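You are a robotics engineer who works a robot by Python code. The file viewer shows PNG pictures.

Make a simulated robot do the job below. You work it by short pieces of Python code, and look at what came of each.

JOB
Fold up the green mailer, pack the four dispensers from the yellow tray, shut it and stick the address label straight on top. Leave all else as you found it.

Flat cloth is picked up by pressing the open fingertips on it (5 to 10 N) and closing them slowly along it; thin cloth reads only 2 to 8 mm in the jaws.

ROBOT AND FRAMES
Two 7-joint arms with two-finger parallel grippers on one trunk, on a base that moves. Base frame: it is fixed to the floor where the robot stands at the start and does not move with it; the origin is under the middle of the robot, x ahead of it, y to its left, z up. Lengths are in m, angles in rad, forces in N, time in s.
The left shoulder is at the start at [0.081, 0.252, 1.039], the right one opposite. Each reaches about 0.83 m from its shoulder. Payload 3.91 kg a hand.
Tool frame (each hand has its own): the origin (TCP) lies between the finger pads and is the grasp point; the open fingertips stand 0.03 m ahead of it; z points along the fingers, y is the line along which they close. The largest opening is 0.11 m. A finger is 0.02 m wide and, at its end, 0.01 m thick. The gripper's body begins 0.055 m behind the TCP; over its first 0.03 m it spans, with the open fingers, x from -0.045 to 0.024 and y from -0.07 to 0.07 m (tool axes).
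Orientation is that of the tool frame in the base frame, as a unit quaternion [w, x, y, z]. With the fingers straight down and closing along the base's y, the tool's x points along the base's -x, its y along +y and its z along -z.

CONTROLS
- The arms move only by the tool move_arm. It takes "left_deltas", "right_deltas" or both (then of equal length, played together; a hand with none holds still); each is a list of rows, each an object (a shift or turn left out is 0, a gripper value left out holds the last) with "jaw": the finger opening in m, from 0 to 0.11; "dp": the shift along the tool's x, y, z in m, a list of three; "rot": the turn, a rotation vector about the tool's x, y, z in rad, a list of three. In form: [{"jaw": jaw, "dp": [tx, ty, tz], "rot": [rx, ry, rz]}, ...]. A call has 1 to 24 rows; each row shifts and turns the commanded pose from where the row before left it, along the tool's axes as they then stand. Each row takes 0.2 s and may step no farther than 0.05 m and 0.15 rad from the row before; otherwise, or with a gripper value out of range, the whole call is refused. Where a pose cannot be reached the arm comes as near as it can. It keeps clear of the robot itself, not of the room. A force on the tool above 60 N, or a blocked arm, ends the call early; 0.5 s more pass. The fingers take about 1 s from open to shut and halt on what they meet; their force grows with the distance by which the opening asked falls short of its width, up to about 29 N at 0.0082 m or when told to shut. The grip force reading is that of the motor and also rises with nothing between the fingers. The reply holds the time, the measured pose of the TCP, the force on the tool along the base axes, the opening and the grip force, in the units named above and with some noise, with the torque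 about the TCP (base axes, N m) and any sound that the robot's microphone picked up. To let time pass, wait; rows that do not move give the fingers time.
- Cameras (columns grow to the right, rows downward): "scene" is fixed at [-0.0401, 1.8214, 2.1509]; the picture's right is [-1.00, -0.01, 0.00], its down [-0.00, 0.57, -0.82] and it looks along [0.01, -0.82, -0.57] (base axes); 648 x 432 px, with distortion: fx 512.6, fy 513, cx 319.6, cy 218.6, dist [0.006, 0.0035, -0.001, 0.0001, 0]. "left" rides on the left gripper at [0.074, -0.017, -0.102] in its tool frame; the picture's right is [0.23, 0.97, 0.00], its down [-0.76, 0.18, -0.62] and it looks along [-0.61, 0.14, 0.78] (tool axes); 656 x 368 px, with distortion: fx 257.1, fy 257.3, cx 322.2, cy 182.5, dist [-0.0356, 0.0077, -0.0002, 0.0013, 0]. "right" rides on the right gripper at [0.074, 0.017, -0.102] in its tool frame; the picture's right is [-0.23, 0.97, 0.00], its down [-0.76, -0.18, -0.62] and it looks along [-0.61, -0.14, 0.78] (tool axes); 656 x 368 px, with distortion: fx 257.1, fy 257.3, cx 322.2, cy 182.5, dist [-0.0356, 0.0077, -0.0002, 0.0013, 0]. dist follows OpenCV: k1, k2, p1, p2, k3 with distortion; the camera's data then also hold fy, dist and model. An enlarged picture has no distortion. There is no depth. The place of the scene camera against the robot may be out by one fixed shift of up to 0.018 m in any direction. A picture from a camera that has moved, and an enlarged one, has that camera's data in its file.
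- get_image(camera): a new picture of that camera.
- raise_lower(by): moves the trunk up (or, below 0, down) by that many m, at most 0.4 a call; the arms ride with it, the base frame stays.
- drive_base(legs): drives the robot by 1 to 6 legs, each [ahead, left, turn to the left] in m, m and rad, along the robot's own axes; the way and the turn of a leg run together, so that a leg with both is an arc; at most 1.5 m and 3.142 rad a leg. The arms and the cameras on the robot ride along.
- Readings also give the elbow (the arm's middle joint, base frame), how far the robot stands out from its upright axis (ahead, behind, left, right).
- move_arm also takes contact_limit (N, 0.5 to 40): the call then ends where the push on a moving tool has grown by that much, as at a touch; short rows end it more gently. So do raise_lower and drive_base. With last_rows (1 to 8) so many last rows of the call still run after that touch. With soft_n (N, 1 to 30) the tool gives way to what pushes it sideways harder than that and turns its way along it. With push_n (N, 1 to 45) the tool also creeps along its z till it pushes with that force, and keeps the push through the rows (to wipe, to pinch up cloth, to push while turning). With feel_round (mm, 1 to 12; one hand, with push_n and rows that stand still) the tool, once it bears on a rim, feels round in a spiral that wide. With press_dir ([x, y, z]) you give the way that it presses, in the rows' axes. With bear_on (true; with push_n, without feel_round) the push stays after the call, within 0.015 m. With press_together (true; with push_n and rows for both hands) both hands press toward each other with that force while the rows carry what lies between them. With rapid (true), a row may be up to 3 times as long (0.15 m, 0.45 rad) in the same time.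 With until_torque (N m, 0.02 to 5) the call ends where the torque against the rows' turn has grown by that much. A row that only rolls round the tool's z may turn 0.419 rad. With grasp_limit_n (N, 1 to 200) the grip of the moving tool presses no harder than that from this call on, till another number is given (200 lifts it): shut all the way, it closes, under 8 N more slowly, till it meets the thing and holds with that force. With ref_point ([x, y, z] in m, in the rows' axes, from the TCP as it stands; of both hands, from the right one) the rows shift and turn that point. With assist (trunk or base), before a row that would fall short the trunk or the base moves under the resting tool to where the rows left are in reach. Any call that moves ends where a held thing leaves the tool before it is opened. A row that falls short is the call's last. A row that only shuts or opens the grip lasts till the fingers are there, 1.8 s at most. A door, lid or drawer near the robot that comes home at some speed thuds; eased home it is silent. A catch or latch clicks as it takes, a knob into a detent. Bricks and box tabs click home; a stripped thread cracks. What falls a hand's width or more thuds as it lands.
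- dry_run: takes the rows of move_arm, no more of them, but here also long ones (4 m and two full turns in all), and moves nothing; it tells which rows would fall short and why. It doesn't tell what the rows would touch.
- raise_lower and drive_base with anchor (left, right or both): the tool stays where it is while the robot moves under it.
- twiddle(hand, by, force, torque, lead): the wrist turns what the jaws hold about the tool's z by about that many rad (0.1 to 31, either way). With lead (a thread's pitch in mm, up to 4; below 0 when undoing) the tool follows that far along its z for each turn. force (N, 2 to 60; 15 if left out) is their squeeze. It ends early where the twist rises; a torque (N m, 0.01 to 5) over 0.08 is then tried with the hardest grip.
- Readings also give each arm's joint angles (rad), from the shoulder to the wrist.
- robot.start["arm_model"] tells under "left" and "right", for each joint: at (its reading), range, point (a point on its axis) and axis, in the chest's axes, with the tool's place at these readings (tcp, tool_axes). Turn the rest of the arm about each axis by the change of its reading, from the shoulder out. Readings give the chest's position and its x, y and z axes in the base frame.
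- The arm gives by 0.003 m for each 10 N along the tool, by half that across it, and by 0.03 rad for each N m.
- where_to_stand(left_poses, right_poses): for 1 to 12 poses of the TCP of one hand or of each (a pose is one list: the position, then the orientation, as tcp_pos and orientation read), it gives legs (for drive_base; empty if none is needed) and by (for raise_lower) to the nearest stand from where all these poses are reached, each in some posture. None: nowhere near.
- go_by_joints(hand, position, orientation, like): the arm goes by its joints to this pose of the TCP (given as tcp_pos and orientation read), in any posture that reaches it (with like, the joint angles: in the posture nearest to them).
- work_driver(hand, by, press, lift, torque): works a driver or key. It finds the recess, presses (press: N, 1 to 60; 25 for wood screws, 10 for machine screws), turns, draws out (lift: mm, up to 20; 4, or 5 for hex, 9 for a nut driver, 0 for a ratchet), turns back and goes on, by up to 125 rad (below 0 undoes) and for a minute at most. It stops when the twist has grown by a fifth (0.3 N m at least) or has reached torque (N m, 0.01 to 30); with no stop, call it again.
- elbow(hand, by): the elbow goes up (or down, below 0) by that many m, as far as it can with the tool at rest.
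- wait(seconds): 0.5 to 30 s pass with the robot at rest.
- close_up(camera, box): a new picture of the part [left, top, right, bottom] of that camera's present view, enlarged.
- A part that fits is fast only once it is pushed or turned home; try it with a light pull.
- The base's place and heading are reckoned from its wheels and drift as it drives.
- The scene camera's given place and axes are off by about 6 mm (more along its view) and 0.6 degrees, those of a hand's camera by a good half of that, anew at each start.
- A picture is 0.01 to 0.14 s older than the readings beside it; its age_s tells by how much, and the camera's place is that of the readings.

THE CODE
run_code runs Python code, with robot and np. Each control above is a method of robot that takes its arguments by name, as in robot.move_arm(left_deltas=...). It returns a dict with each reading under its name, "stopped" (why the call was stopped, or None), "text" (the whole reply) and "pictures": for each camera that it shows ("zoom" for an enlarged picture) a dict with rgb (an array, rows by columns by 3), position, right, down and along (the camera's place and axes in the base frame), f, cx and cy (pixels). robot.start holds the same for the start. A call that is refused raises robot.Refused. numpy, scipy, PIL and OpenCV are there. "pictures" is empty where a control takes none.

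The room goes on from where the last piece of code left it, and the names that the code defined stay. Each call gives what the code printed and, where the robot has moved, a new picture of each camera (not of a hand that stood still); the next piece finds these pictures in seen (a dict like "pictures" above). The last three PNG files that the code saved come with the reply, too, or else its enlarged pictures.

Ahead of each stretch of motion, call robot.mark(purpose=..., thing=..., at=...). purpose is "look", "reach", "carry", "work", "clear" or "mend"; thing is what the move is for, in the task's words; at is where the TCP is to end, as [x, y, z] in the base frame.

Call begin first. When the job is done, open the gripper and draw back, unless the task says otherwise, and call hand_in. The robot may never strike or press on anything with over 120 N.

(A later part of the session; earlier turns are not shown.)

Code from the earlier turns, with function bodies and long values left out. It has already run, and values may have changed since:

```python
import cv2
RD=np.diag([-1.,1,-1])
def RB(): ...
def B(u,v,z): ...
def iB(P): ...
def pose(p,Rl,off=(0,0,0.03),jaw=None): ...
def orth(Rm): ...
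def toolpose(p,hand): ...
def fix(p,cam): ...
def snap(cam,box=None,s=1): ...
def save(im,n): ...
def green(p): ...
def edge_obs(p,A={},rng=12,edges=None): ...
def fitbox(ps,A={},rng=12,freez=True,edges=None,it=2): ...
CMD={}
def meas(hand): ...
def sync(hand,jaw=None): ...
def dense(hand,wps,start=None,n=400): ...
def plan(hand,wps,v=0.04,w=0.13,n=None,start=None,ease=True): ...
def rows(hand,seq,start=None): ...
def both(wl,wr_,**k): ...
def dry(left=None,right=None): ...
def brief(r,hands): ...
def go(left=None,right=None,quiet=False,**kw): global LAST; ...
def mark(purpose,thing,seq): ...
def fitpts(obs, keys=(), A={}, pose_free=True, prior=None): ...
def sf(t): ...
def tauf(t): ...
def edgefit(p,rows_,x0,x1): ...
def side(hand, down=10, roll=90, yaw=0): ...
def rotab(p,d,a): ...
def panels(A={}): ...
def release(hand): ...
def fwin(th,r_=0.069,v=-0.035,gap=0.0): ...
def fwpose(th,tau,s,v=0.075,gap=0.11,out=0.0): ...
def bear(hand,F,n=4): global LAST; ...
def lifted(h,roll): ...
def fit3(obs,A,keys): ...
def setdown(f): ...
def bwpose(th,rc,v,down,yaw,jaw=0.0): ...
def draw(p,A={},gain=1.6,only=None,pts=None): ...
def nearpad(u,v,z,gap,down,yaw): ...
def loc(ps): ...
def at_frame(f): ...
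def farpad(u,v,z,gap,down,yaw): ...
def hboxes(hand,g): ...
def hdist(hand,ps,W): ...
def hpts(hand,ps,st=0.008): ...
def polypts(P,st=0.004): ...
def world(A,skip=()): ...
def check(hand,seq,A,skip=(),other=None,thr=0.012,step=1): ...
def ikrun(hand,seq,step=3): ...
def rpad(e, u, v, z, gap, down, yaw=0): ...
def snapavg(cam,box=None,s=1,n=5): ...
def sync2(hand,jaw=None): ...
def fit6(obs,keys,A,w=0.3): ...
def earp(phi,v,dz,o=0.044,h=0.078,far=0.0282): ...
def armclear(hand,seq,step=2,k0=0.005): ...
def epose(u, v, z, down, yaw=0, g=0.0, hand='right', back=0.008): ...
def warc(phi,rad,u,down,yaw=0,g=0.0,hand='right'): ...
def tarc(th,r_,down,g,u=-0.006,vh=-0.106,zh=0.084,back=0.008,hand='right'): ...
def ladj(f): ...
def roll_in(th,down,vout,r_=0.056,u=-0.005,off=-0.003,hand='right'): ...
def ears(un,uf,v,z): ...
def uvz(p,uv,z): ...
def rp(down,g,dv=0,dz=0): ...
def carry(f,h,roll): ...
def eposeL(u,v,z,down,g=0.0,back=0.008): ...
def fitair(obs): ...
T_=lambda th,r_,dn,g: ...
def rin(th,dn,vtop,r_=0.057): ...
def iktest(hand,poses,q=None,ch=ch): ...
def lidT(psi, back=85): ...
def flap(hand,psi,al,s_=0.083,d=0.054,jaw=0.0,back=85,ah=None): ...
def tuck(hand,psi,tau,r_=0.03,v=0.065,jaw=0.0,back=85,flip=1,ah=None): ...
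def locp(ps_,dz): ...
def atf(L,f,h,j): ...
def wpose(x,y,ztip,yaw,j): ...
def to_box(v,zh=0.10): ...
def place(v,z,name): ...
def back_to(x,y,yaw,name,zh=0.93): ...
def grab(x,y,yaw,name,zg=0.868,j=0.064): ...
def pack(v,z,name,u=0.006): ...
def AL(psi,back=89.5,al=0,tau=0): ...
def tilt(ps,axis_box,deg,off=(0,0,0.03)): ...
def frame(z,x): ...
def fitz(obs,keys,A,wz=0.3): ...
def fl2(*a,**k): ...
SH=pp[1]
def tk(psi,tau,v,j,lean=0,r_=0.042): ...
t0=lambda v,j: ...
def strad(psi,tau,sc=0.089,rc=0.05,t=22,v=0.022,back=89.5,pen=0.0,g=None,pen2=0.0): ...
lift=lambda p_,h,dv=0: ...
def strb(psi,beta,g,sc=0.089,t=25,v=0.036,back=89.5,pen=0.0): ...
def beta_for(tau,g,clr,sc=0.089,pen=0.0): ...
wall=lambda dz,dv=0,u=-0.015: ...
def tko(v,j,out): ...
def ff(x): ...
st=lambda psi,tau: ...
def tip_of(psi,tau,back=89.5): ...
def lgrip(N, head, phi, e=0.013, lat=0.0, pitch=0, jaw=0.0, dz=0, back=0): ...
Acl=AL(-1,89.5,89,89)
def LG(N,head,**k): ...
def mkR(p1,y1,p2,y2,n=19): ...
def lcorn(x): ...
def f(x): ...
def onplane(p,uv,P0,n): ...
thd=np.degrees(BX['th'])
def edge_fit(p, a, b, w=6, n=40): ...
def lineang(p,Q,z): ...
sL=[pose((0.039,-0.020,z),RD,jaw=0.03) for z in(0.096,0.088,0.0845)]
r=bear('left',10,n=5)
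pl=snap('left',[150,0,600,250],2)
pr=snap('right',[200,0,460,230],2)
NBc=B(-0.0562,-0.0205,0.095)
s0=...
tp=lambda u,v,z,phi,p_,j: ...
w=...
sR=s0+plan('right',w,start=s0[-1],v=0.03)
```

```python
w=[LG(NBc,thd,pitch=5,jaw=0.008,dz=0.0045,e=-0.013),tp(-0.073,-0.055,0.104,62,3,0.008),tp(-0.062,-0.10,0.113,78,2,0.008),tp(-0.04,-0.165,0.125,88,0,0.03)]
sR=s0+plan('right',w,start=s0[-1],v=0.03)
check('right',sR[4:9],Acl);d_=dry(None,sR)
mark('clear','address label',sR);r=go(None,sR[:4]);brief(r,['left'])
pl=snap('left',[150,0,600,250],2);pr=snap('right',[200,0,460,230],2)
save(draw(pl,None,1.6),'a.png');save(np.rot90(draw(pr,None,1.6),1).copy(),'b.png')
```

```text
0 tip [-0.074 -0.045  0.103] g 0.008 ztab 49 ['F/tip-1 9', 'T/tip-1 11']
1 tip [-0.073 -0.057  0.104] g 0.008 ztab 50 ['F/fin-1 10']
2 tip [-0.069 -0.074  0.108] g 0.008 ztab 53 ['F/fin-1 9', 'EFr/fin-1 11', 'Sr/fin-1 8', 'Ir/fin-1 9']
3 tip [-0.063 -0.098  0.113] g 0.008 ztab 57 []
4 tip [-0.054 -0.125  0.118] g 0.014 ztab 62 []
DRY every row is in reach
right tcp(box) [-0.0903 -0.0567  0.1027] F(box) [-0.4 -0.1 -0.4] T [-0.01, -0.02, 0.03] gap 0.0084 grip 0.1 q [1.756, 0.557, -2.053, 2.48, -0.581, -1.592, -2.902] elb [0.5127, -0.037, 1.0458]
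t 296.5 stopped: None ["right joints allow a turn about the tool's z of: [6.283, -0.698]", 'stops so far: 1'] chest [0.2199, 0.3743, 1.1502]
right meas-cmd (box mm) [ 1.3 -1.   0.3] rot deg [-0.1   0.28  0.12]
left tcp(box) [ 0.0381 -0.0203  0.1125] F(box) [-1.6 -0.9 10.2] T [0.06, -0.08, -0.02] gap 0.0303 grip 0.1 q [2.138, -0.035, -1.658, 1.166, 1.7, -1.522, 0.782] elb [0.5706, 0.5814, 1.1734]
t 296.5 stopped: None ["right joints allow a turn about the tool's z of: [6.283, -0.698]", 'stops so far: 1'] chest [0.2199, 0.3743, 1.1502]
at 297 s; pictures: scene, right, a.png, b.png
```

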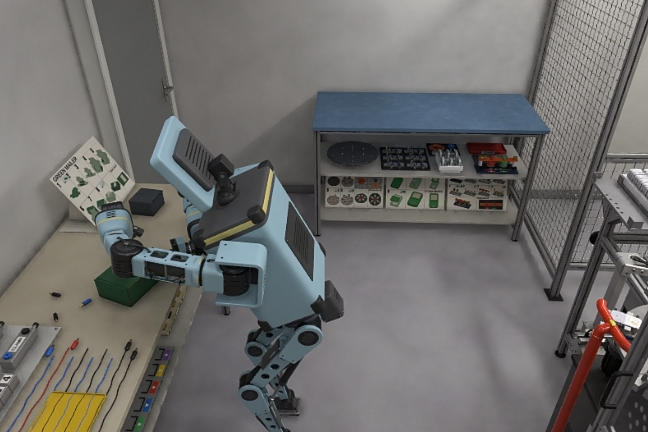

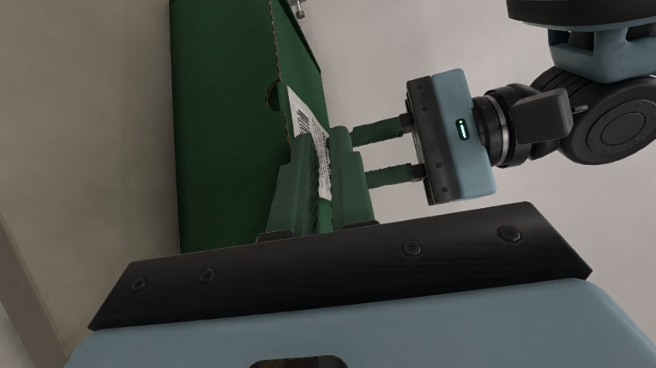

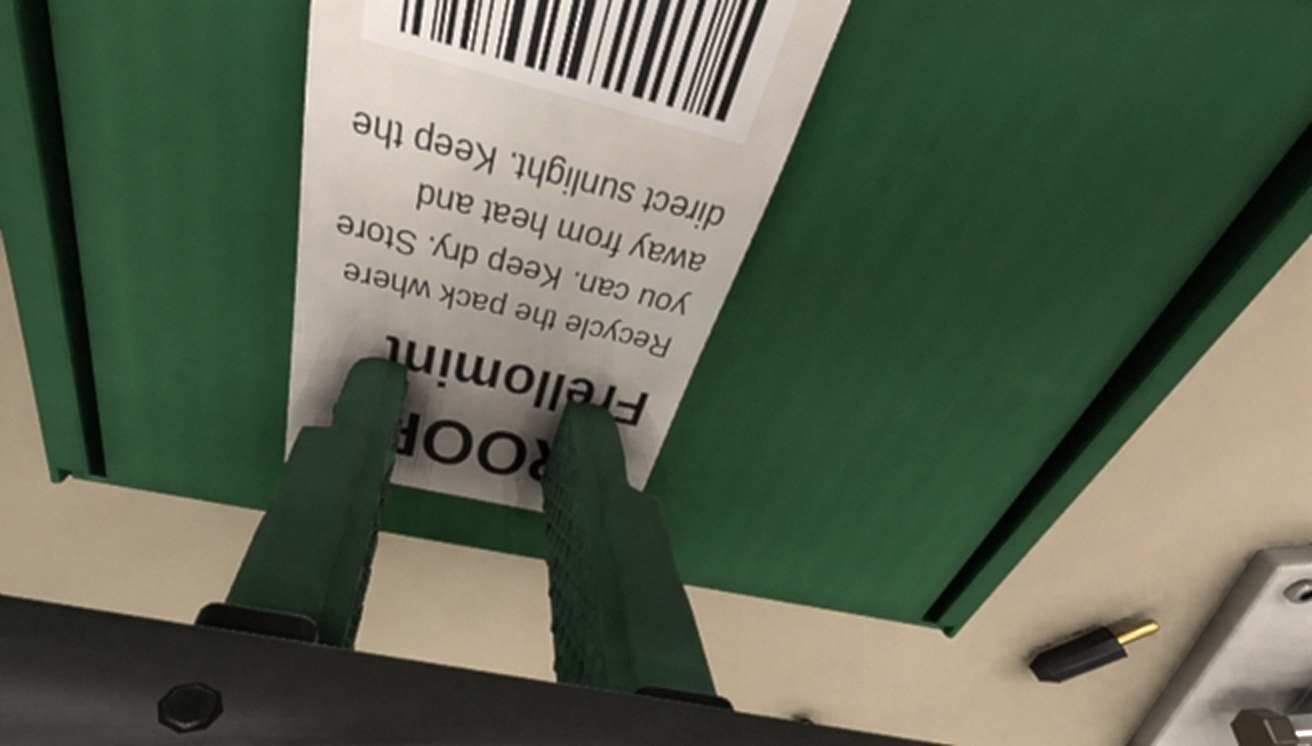

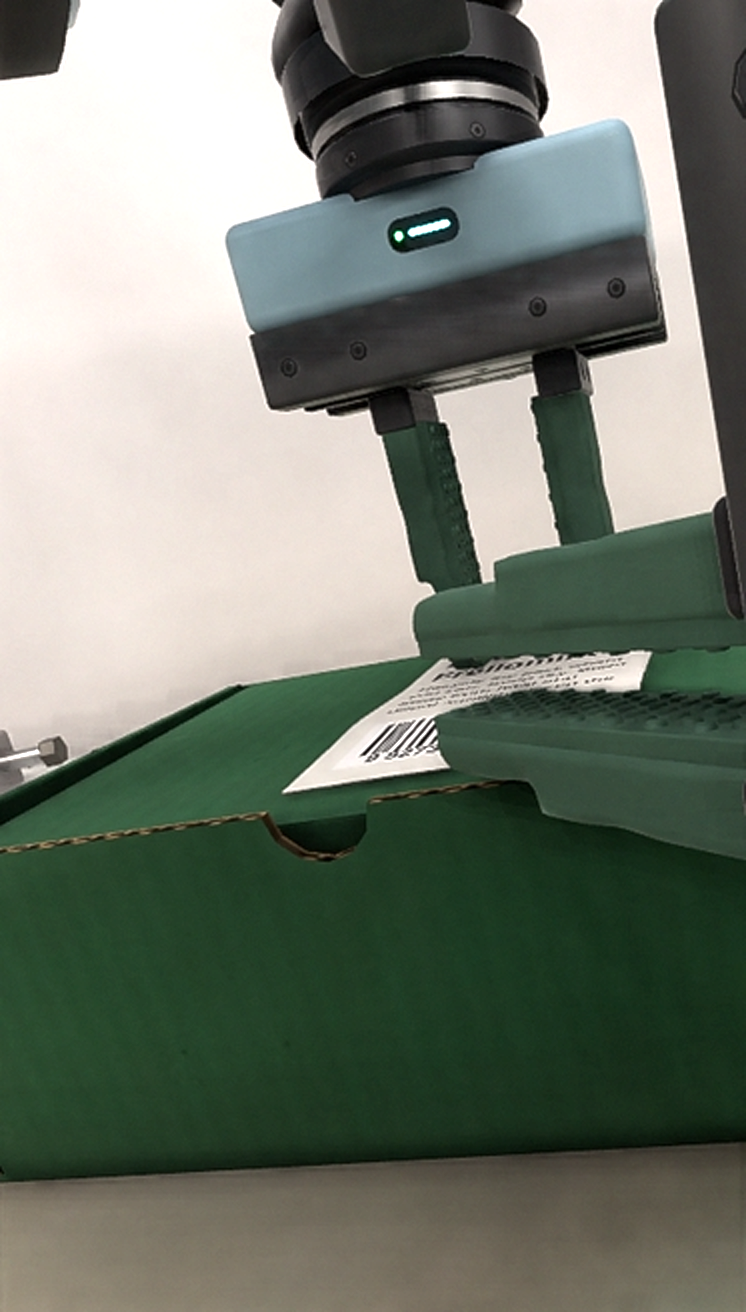

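```python
release('left');print(iB(CMD['left'][0]))
def hop(u0,u1,n=None):
    return [pose((u0-0.002,-0.020,0.089),RD,jaw=0.03),pose((u0*0.7+u1*0.3,-0.020,0.093),RD,jaw=0.03),pose((u0*0.3+u1*0.7,-0.020,0.093),RD,jaw=0.03),pose((u1+0.002,-0.020,0.089),RD,jaw=0.03),pose((u1,-0.020,0.0845),RD,jaw=0.03)]
sRr=sR[4:];h=hop(0.039,0.001)
sL=[pose((0.039,-0.020,0.0825),RD,jaw=0.03)]*0+h
n=len(sRr);sL=plan('left',h,n=n);check('left',sL,Acl,other=sRr,skip=('L',),step=2)
mark('work','address label',[pose((0.001,-0.020,0.082),RD)]);r=go(sL,sRr,quiet=True)
if not r['stopped']:
    r=bear('left',12,n=6);release('left')
    mark('work','address label',[pose((-0.037,-0.020,0.081),RD)]);r=go(hop(0.001,-0.037),quiet=True)
    if not r['stopped']:r=bear('left',12,n=6)
pl=snap('left',s=2);pr=snap('right',[160,0,520,230],2)
save(draw(pl,None,1.6),'a.png');save(np.rot90(draw(pr,None,1.6),1).copy(),'b.png')
```

```text
[ 0.0383 -0.0204  0.1072]
0 tip [ 0.038 -0.02   0.082] g 0.030 ztab 84 []
2 tip [ 0.028 -0.02   0.093] g 0.030 ztab 95 []
4 tip [ 0.01  -0.02   0.093] g 0.030 ztab 95 []
6 tip [ 0.001 -0.02   0.085] g 0.030 ztab 87 []
left tcp(box) [ 0.0026 -0.0198  0.1114] F(box) [ 1.4  1.  12.4] T [-0.01, -0.16, -0.03] gap 0.0303 grip 0.0 q [2.142, 0.052, -1.646, 1.377, 1.686, -1.52, 0.908] elb [0.5754, 0.6099, 1.1765]
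t 300.4 stopped: None ["left joints allow a turn about the tool's z of: [3.84, -2.094]", 'stops so far: 1'] chest [0.2202, 0.3744, 1.1493]
left tcp(box) [-0.0355 -0.0209  0.1099] F(box) [-1.5  1.5 11.7] T [0.02, -0.07, -0.01] gap 0.0303 grip 0.0 q [2.136, 0.124, -1.63, 1.557, 1.681, -1.531, 1.018] elb [0.5732, 0.6318, 1.1737]
t 303.1 stopped: None ["left joints allow a turn about the tool's z of: [4.014, -1.92]", 'stops so far: 1'] chest [0.2195, 0.3749, 1.1498]
at 303 s; pictures: scene, right, left, a.png, b.png
```

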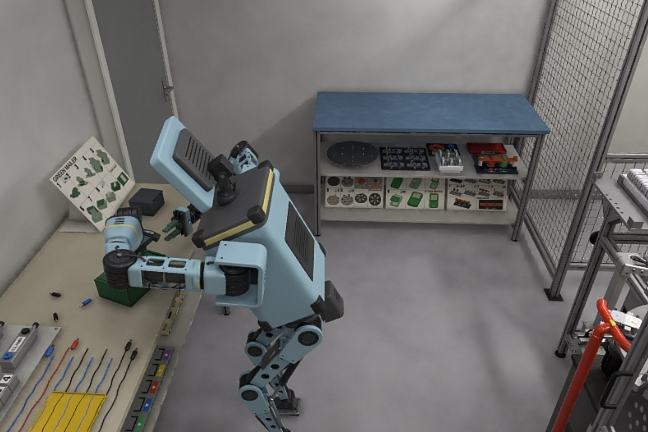

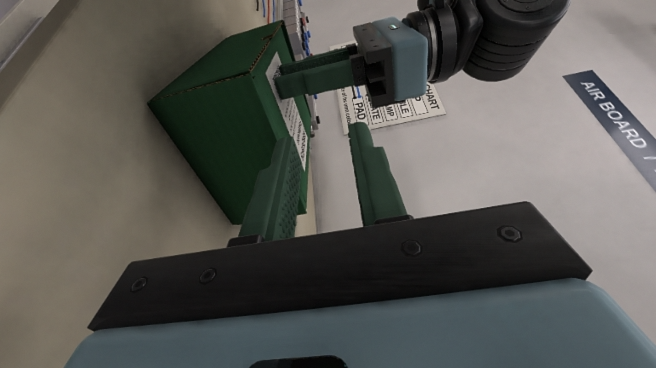

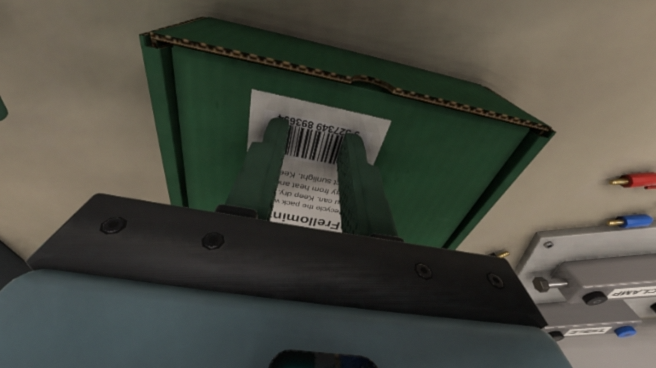

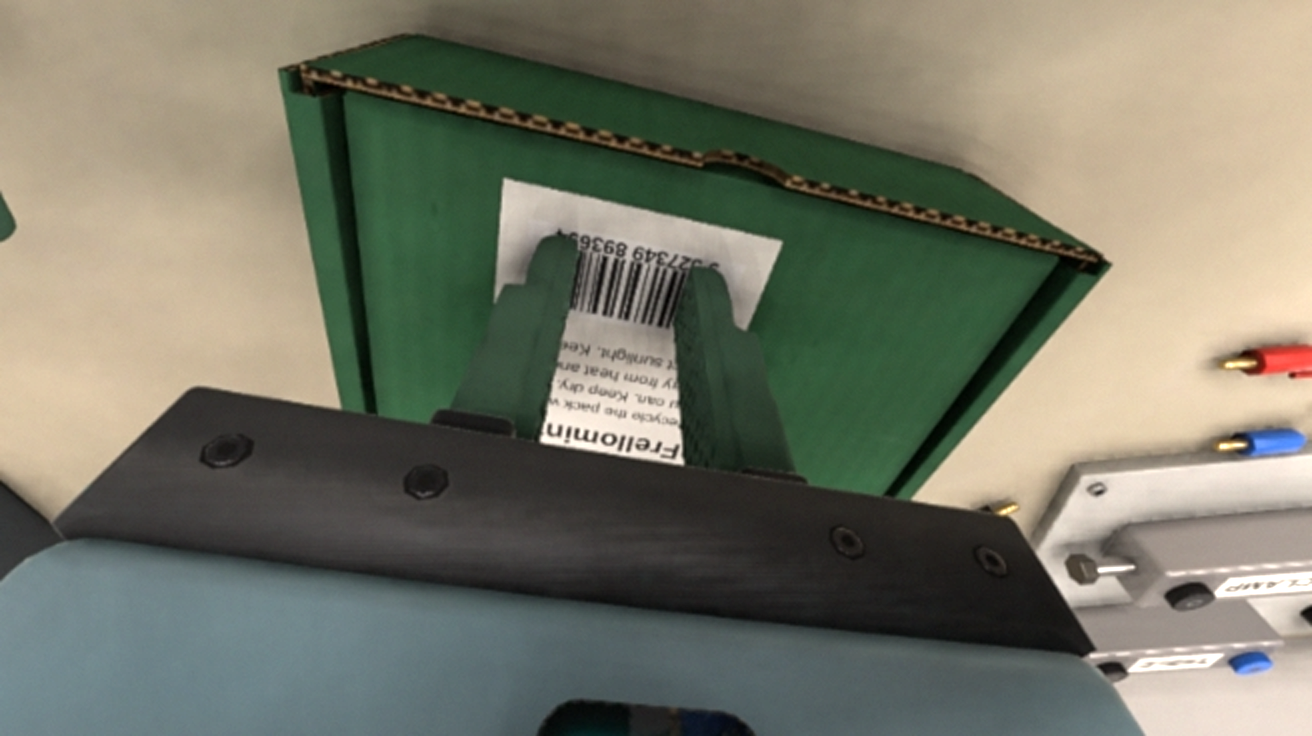

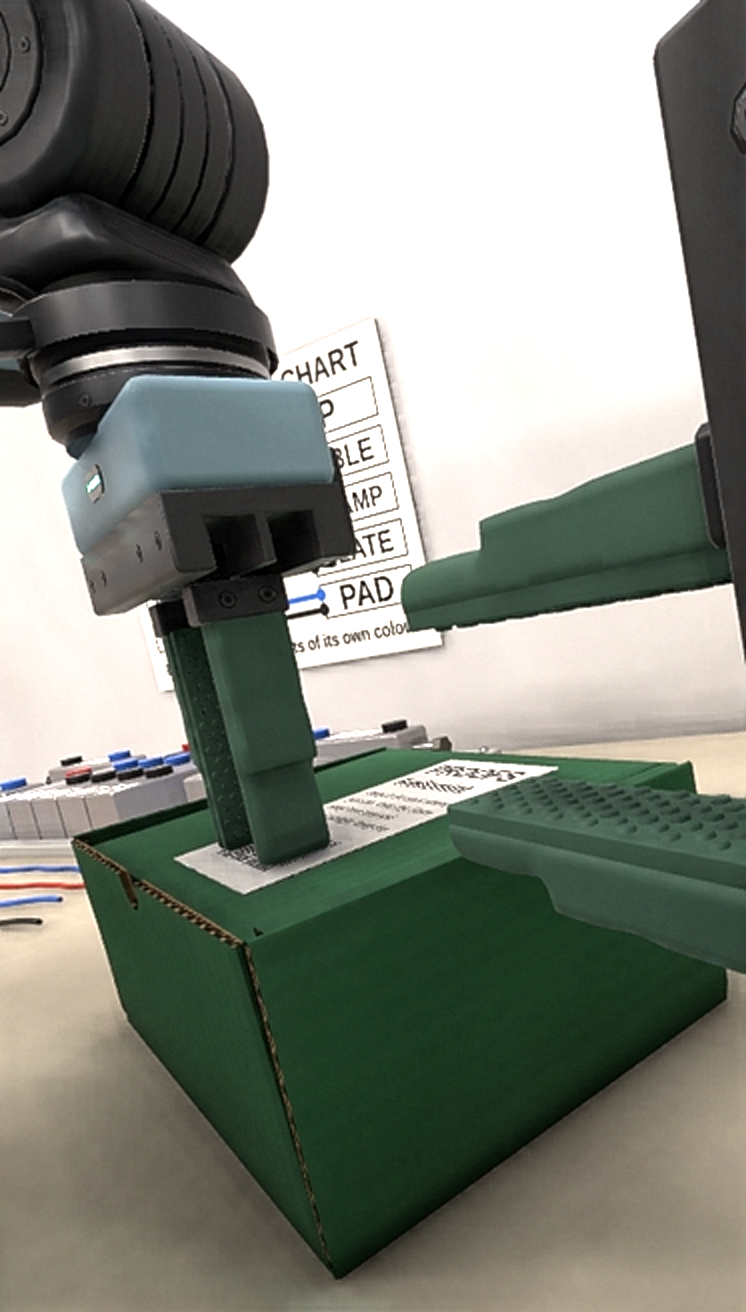

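```python
release('left');sync2('right',0.03)
wl=[pose((-0.037,-0.020,0.10),RD,jaw=0.03),pose((-0.035,-0.005,0.16),RD,jaw=0.05),pose((-0.03,0.03,0.22),RD,jaw=0.08)]
wr_=[tp(-0.015,-0.23,0.16,86,6,0.08)]
sL,sR=both(wl,wr_,v=0.035);armclear('right',sR,step=3);d_=dry(sL,sR)
if 'every row' in d_['text']:
    mark('clear','green mailer',sL);r=go(sL,sR)
    pl=snap('left',[150,0,510,220],2);pr=snap('right',[160,0,520,230],2);ps=snap('scene',[0,130,240,432],2)
    save(draw(pl,None,1.6),'a.png');save(np.rot90(draw(pr,None,1.6),1).copy(),'b.png');save(draw(ps,None,1.3),'c.png')
```

```text
0 [ 2.15  1.45 -2.26  2.31 -2.38 -0.46 -1.19] err 0.000 marg 0.20 elb [ 0.3  -0.21  1.13] wr [ 0.48 -0.    0.99] forearm: table 80 label 197
3 [ 2.07  1.61 -2.08  2.3  -2.74 -0.49 -0.72] err 0.000 marg 0.12 elb [ 0.24 -0.21  1.13] wr [ 0.48 -0.04  1.01] forearm: table 93 label 210
5 [ 1.95  1.67 -1.92  2.29 -2.83 -0.53 -0.57] err 0.000 marg 0.03 elb [ 0.22 -0.21  1.13] wr [ 0.47 -0.06  1.02] forearm: table 102 label 217
DRY every row is in reach
left tcp(box) [-0.0296  0.0318  0.248 ] F(box) [-0.3  0.2 -0.6] T [0.02, -0.03, -0.03] gap 0.0794 grip 0.0 q [2.307, 0.206, -1.471, 1.452, 1.831, -1.752, 0.881] elb [0.5577, 0.6624, 1.2388]
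right tcp(box) [-0.0175 -0.2571  0.1608] F(box) [0.1 0.3 0.7] T [0.02, 0.03, -0.03] gap 0.0803 grip 0.1 q [2.185, 1.676, -2.15, 2.285, -2.883, -0.518, -0.52] elb [0.2252, -0.2128, 1.1261]
t 304.7 stopped: None ["left joints allow a turn about the tool's z of: [3.84, -2.618]", "right joints allow a turn about the tool's z of: [3.665, -2.443]", 'stops so far: 1'] chest [0.2197, 0.3744, 1.1519]
left meas-cmd (box mm) [ 2.1  3.4 -1.3] rot deg [-0.26  0.13  0.25]
right meas-cmd (box mm) [0.9 0.6 0.4] rot deg [-0.15  0.09  0.12]
at 305 s; pictures: scene, right, left, a.png, b.png, c.png
```

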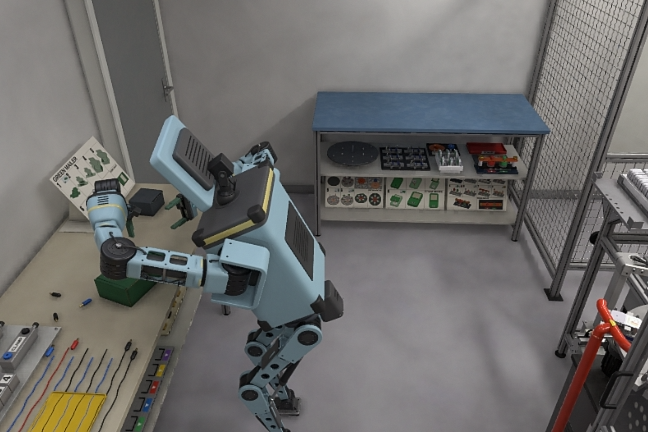

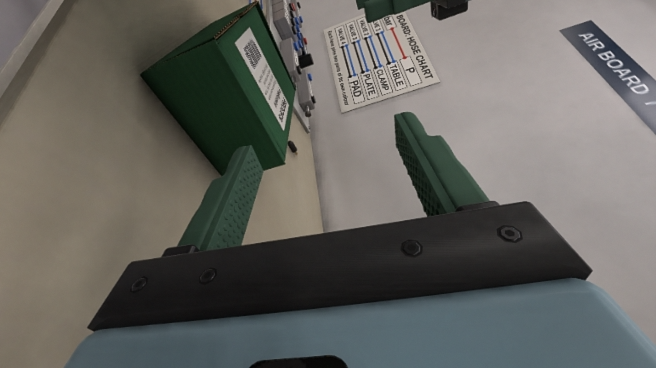

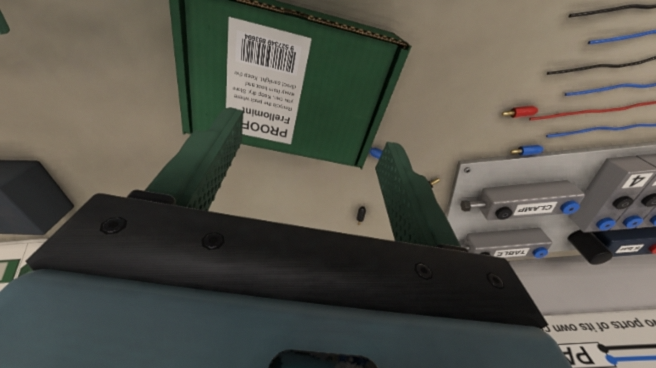

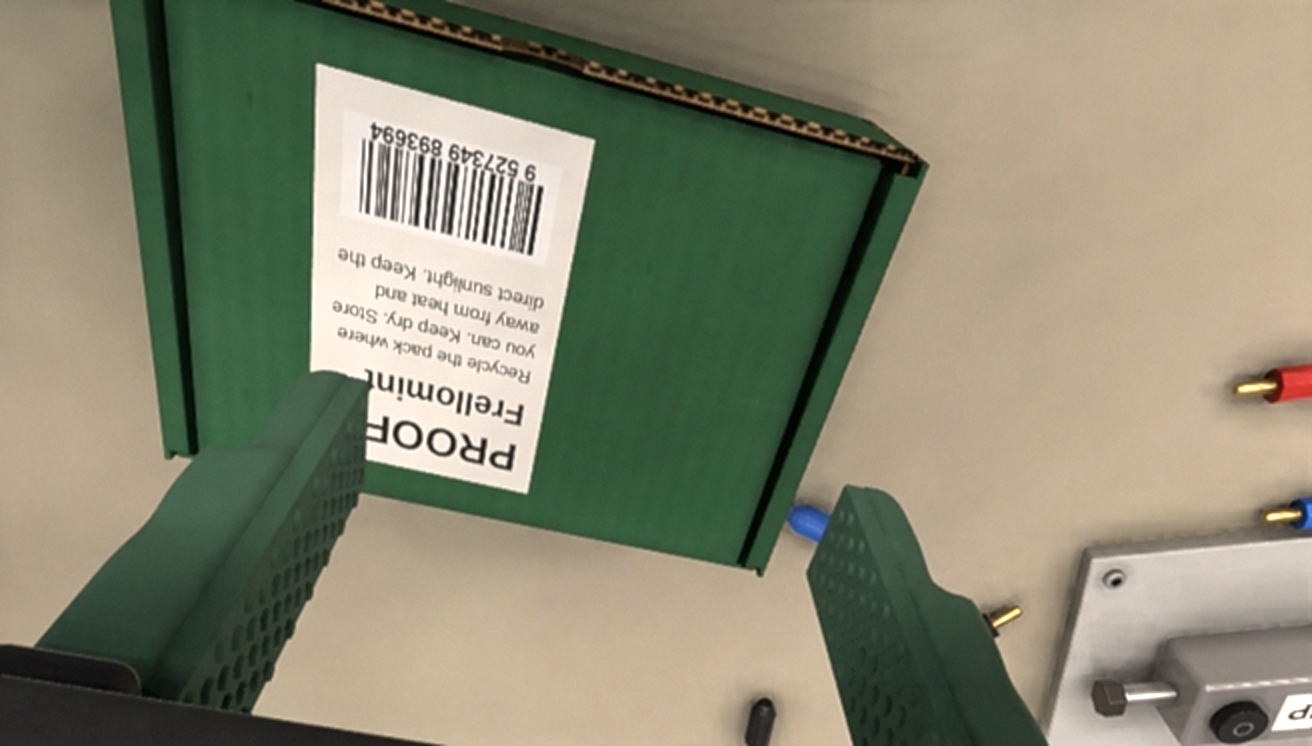

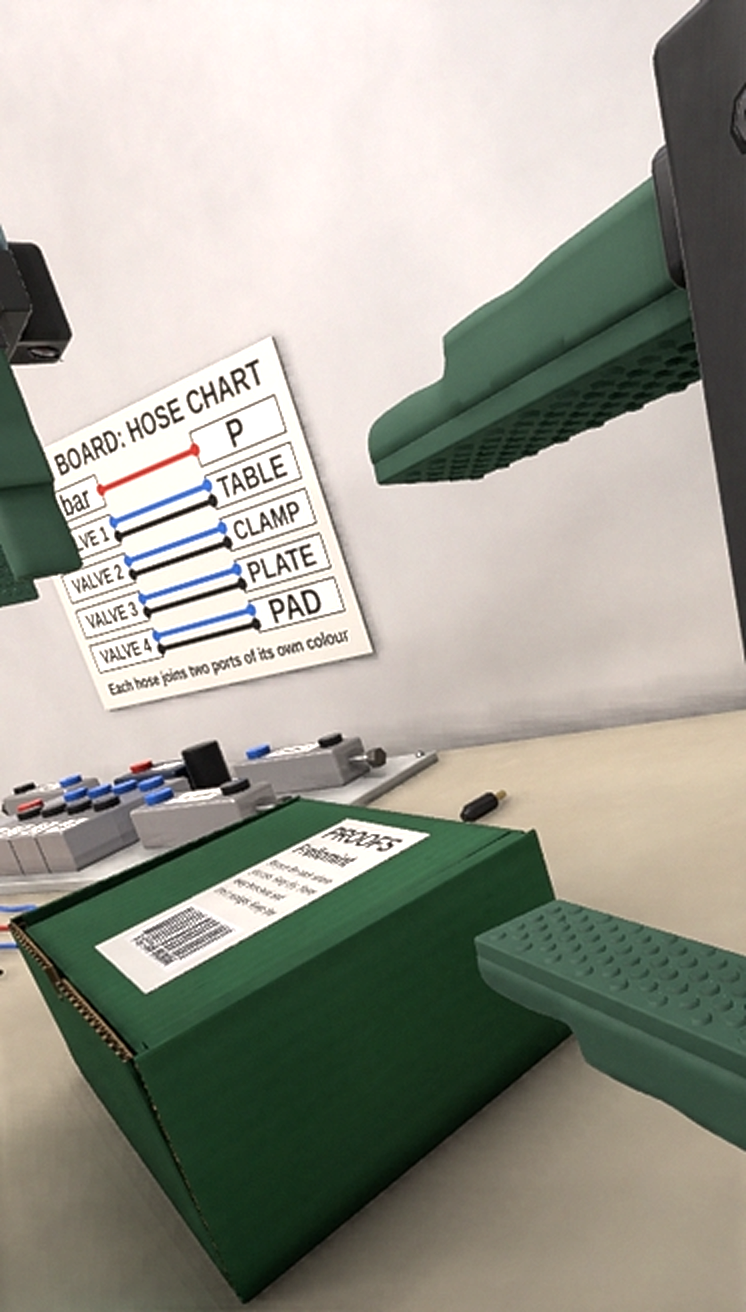

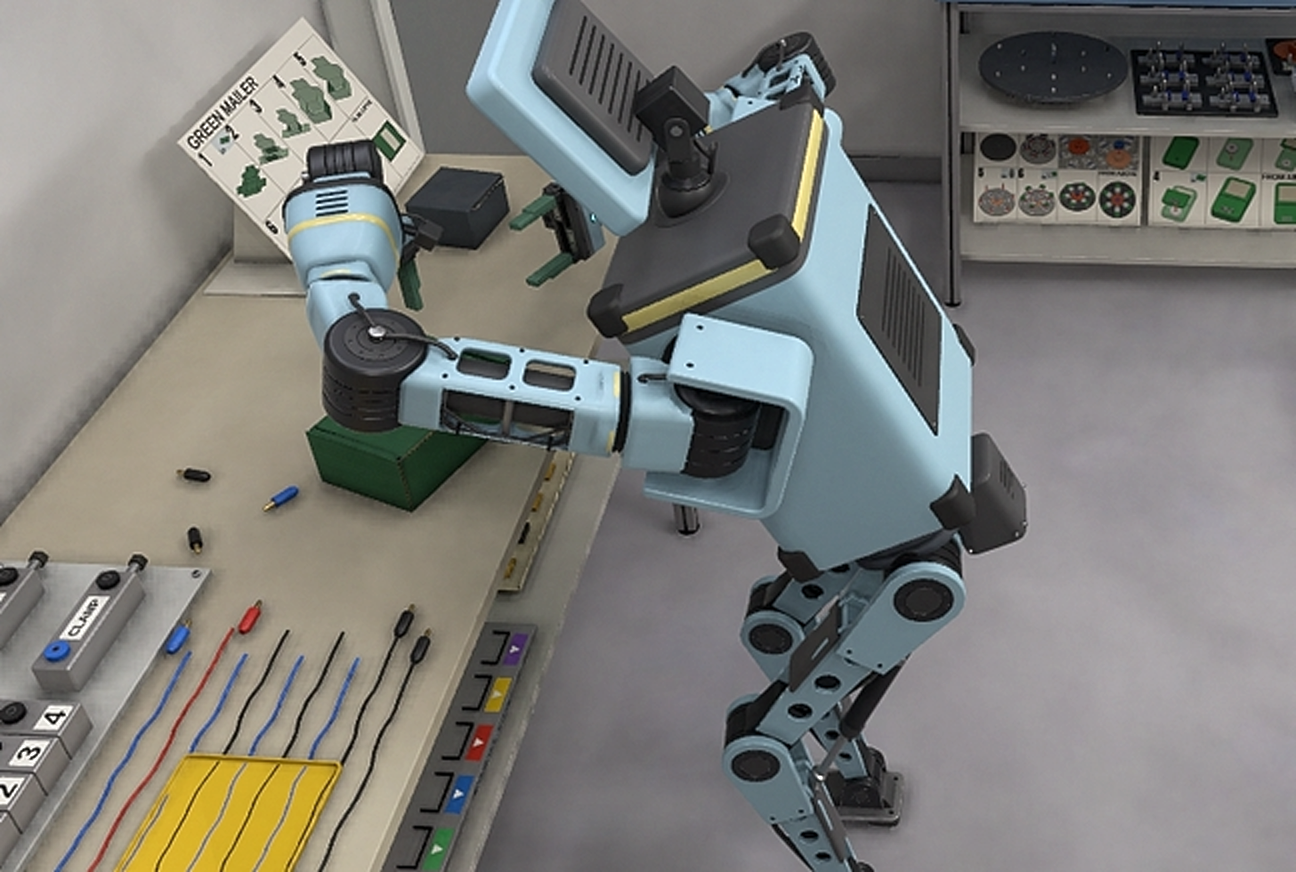

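```python
z=0.081
print('box right',lineang(pl,edge_fit(pl,(110,2),(166,452)),0.0845),'box left',lineang(pl,edge_fit(pl,(927,170),(765,570)),0.0845),'hinge',lineang(pl,edge_fit(pl,(370,495),(735,566)),0.0828))
print('label right',lineang(pl,edge_fit(pl,(317,64),(310,368)),z),'left',lineang(pl,edge_fit(pl,(595,140),(528,493)),z),'near',lineang(pl,edge_fit(pl,(317,64),(595,140)),z),'far',lineang(pl,edge_fit(pl,(372,462),(528,493)),0.0825))
a0=snap('right',[160,0,340,180],1);r=robot.wait(seconds=5);a1=snap('right',[160,0,340,180],1)
print([l for l in r['text'].split('\n') if not l.startswith(('left_','right_','chest','trunk'))])
save(np.hstack([np.rot90(draw(a,None,1.7),1) for a in(a0,a1)]),'a.png')
s0_=robot.start['pictures']['scene']['rgb'];s1_=robot.get_image(camera='scene')['pictures']['scene']['rgb']
cr_=lambda a:cv2.resize(a[125:432,0:215],None,fx=3,fy=3,interpolation=cv2.INTER_CUBIC)
save(np.hstack([cr_(s0_),cr_(s1_)]),'b.png')
```

```text
box right (array([-0.0005, -0.1053,  0.0845]), np.float64(0.45)) box left (array([-0.009 ,  0.1117,  0.0845]), np.float64(0.36)) hinge (array([0.0716, 0.0316, 0.0828]), np.float64(0.44))
label right (array([-0.0161, -0.0564,  0.081 ]), np.float64(-0.72)) left (array([-0.0038,  0.0196,  0.081 ]), np.float64(-0.18)) near (array([-0.0562, -0.0184,  0.081 ]), np.float64(-0.16)) far (array([ 0.0585, -0.008 ,  0.0825]), np.float64(-0.17))
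['time_s: 309.7', 'robot x, y, heading: [0.1743, 0.3755, -0.01]', 'stands out: [0.541, 0.288, 0.355, 0.655]', 'stops so far: 1']
at 310 s; pictures: scene, a.png, b.png
```

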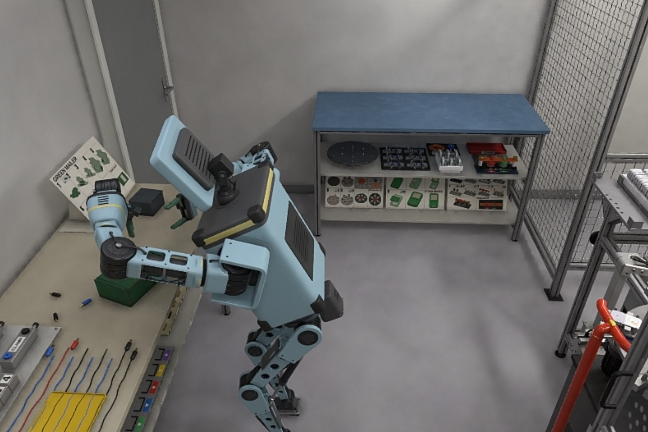

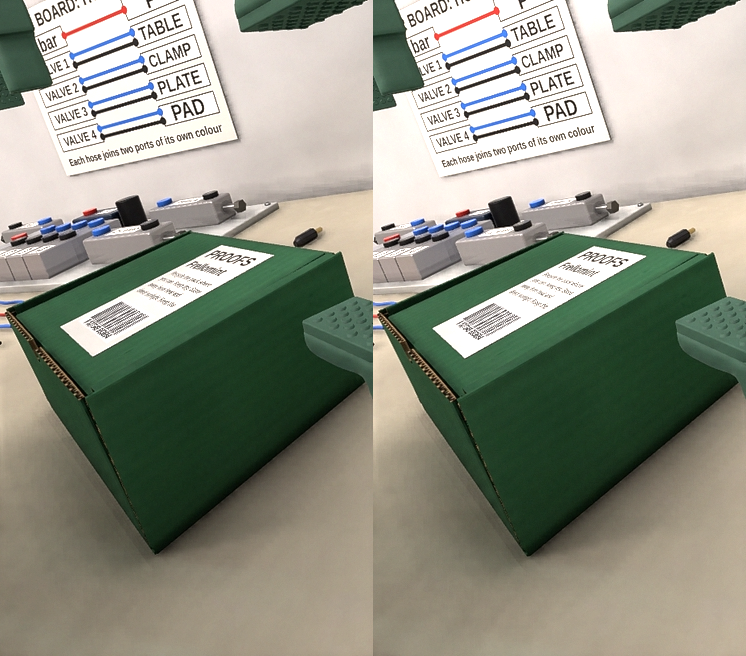

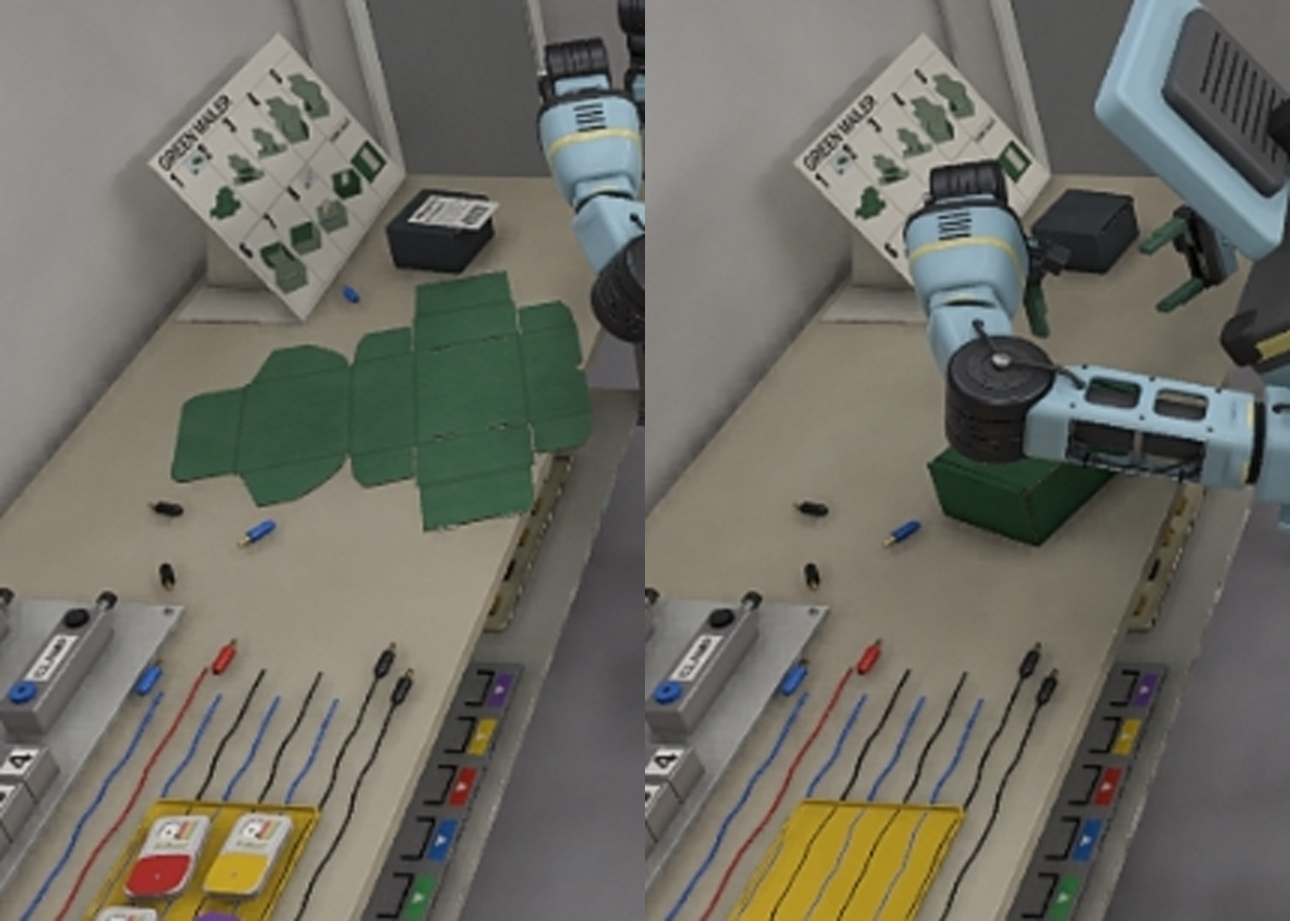

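Request:
hand_in()

```text
Handed in.
```

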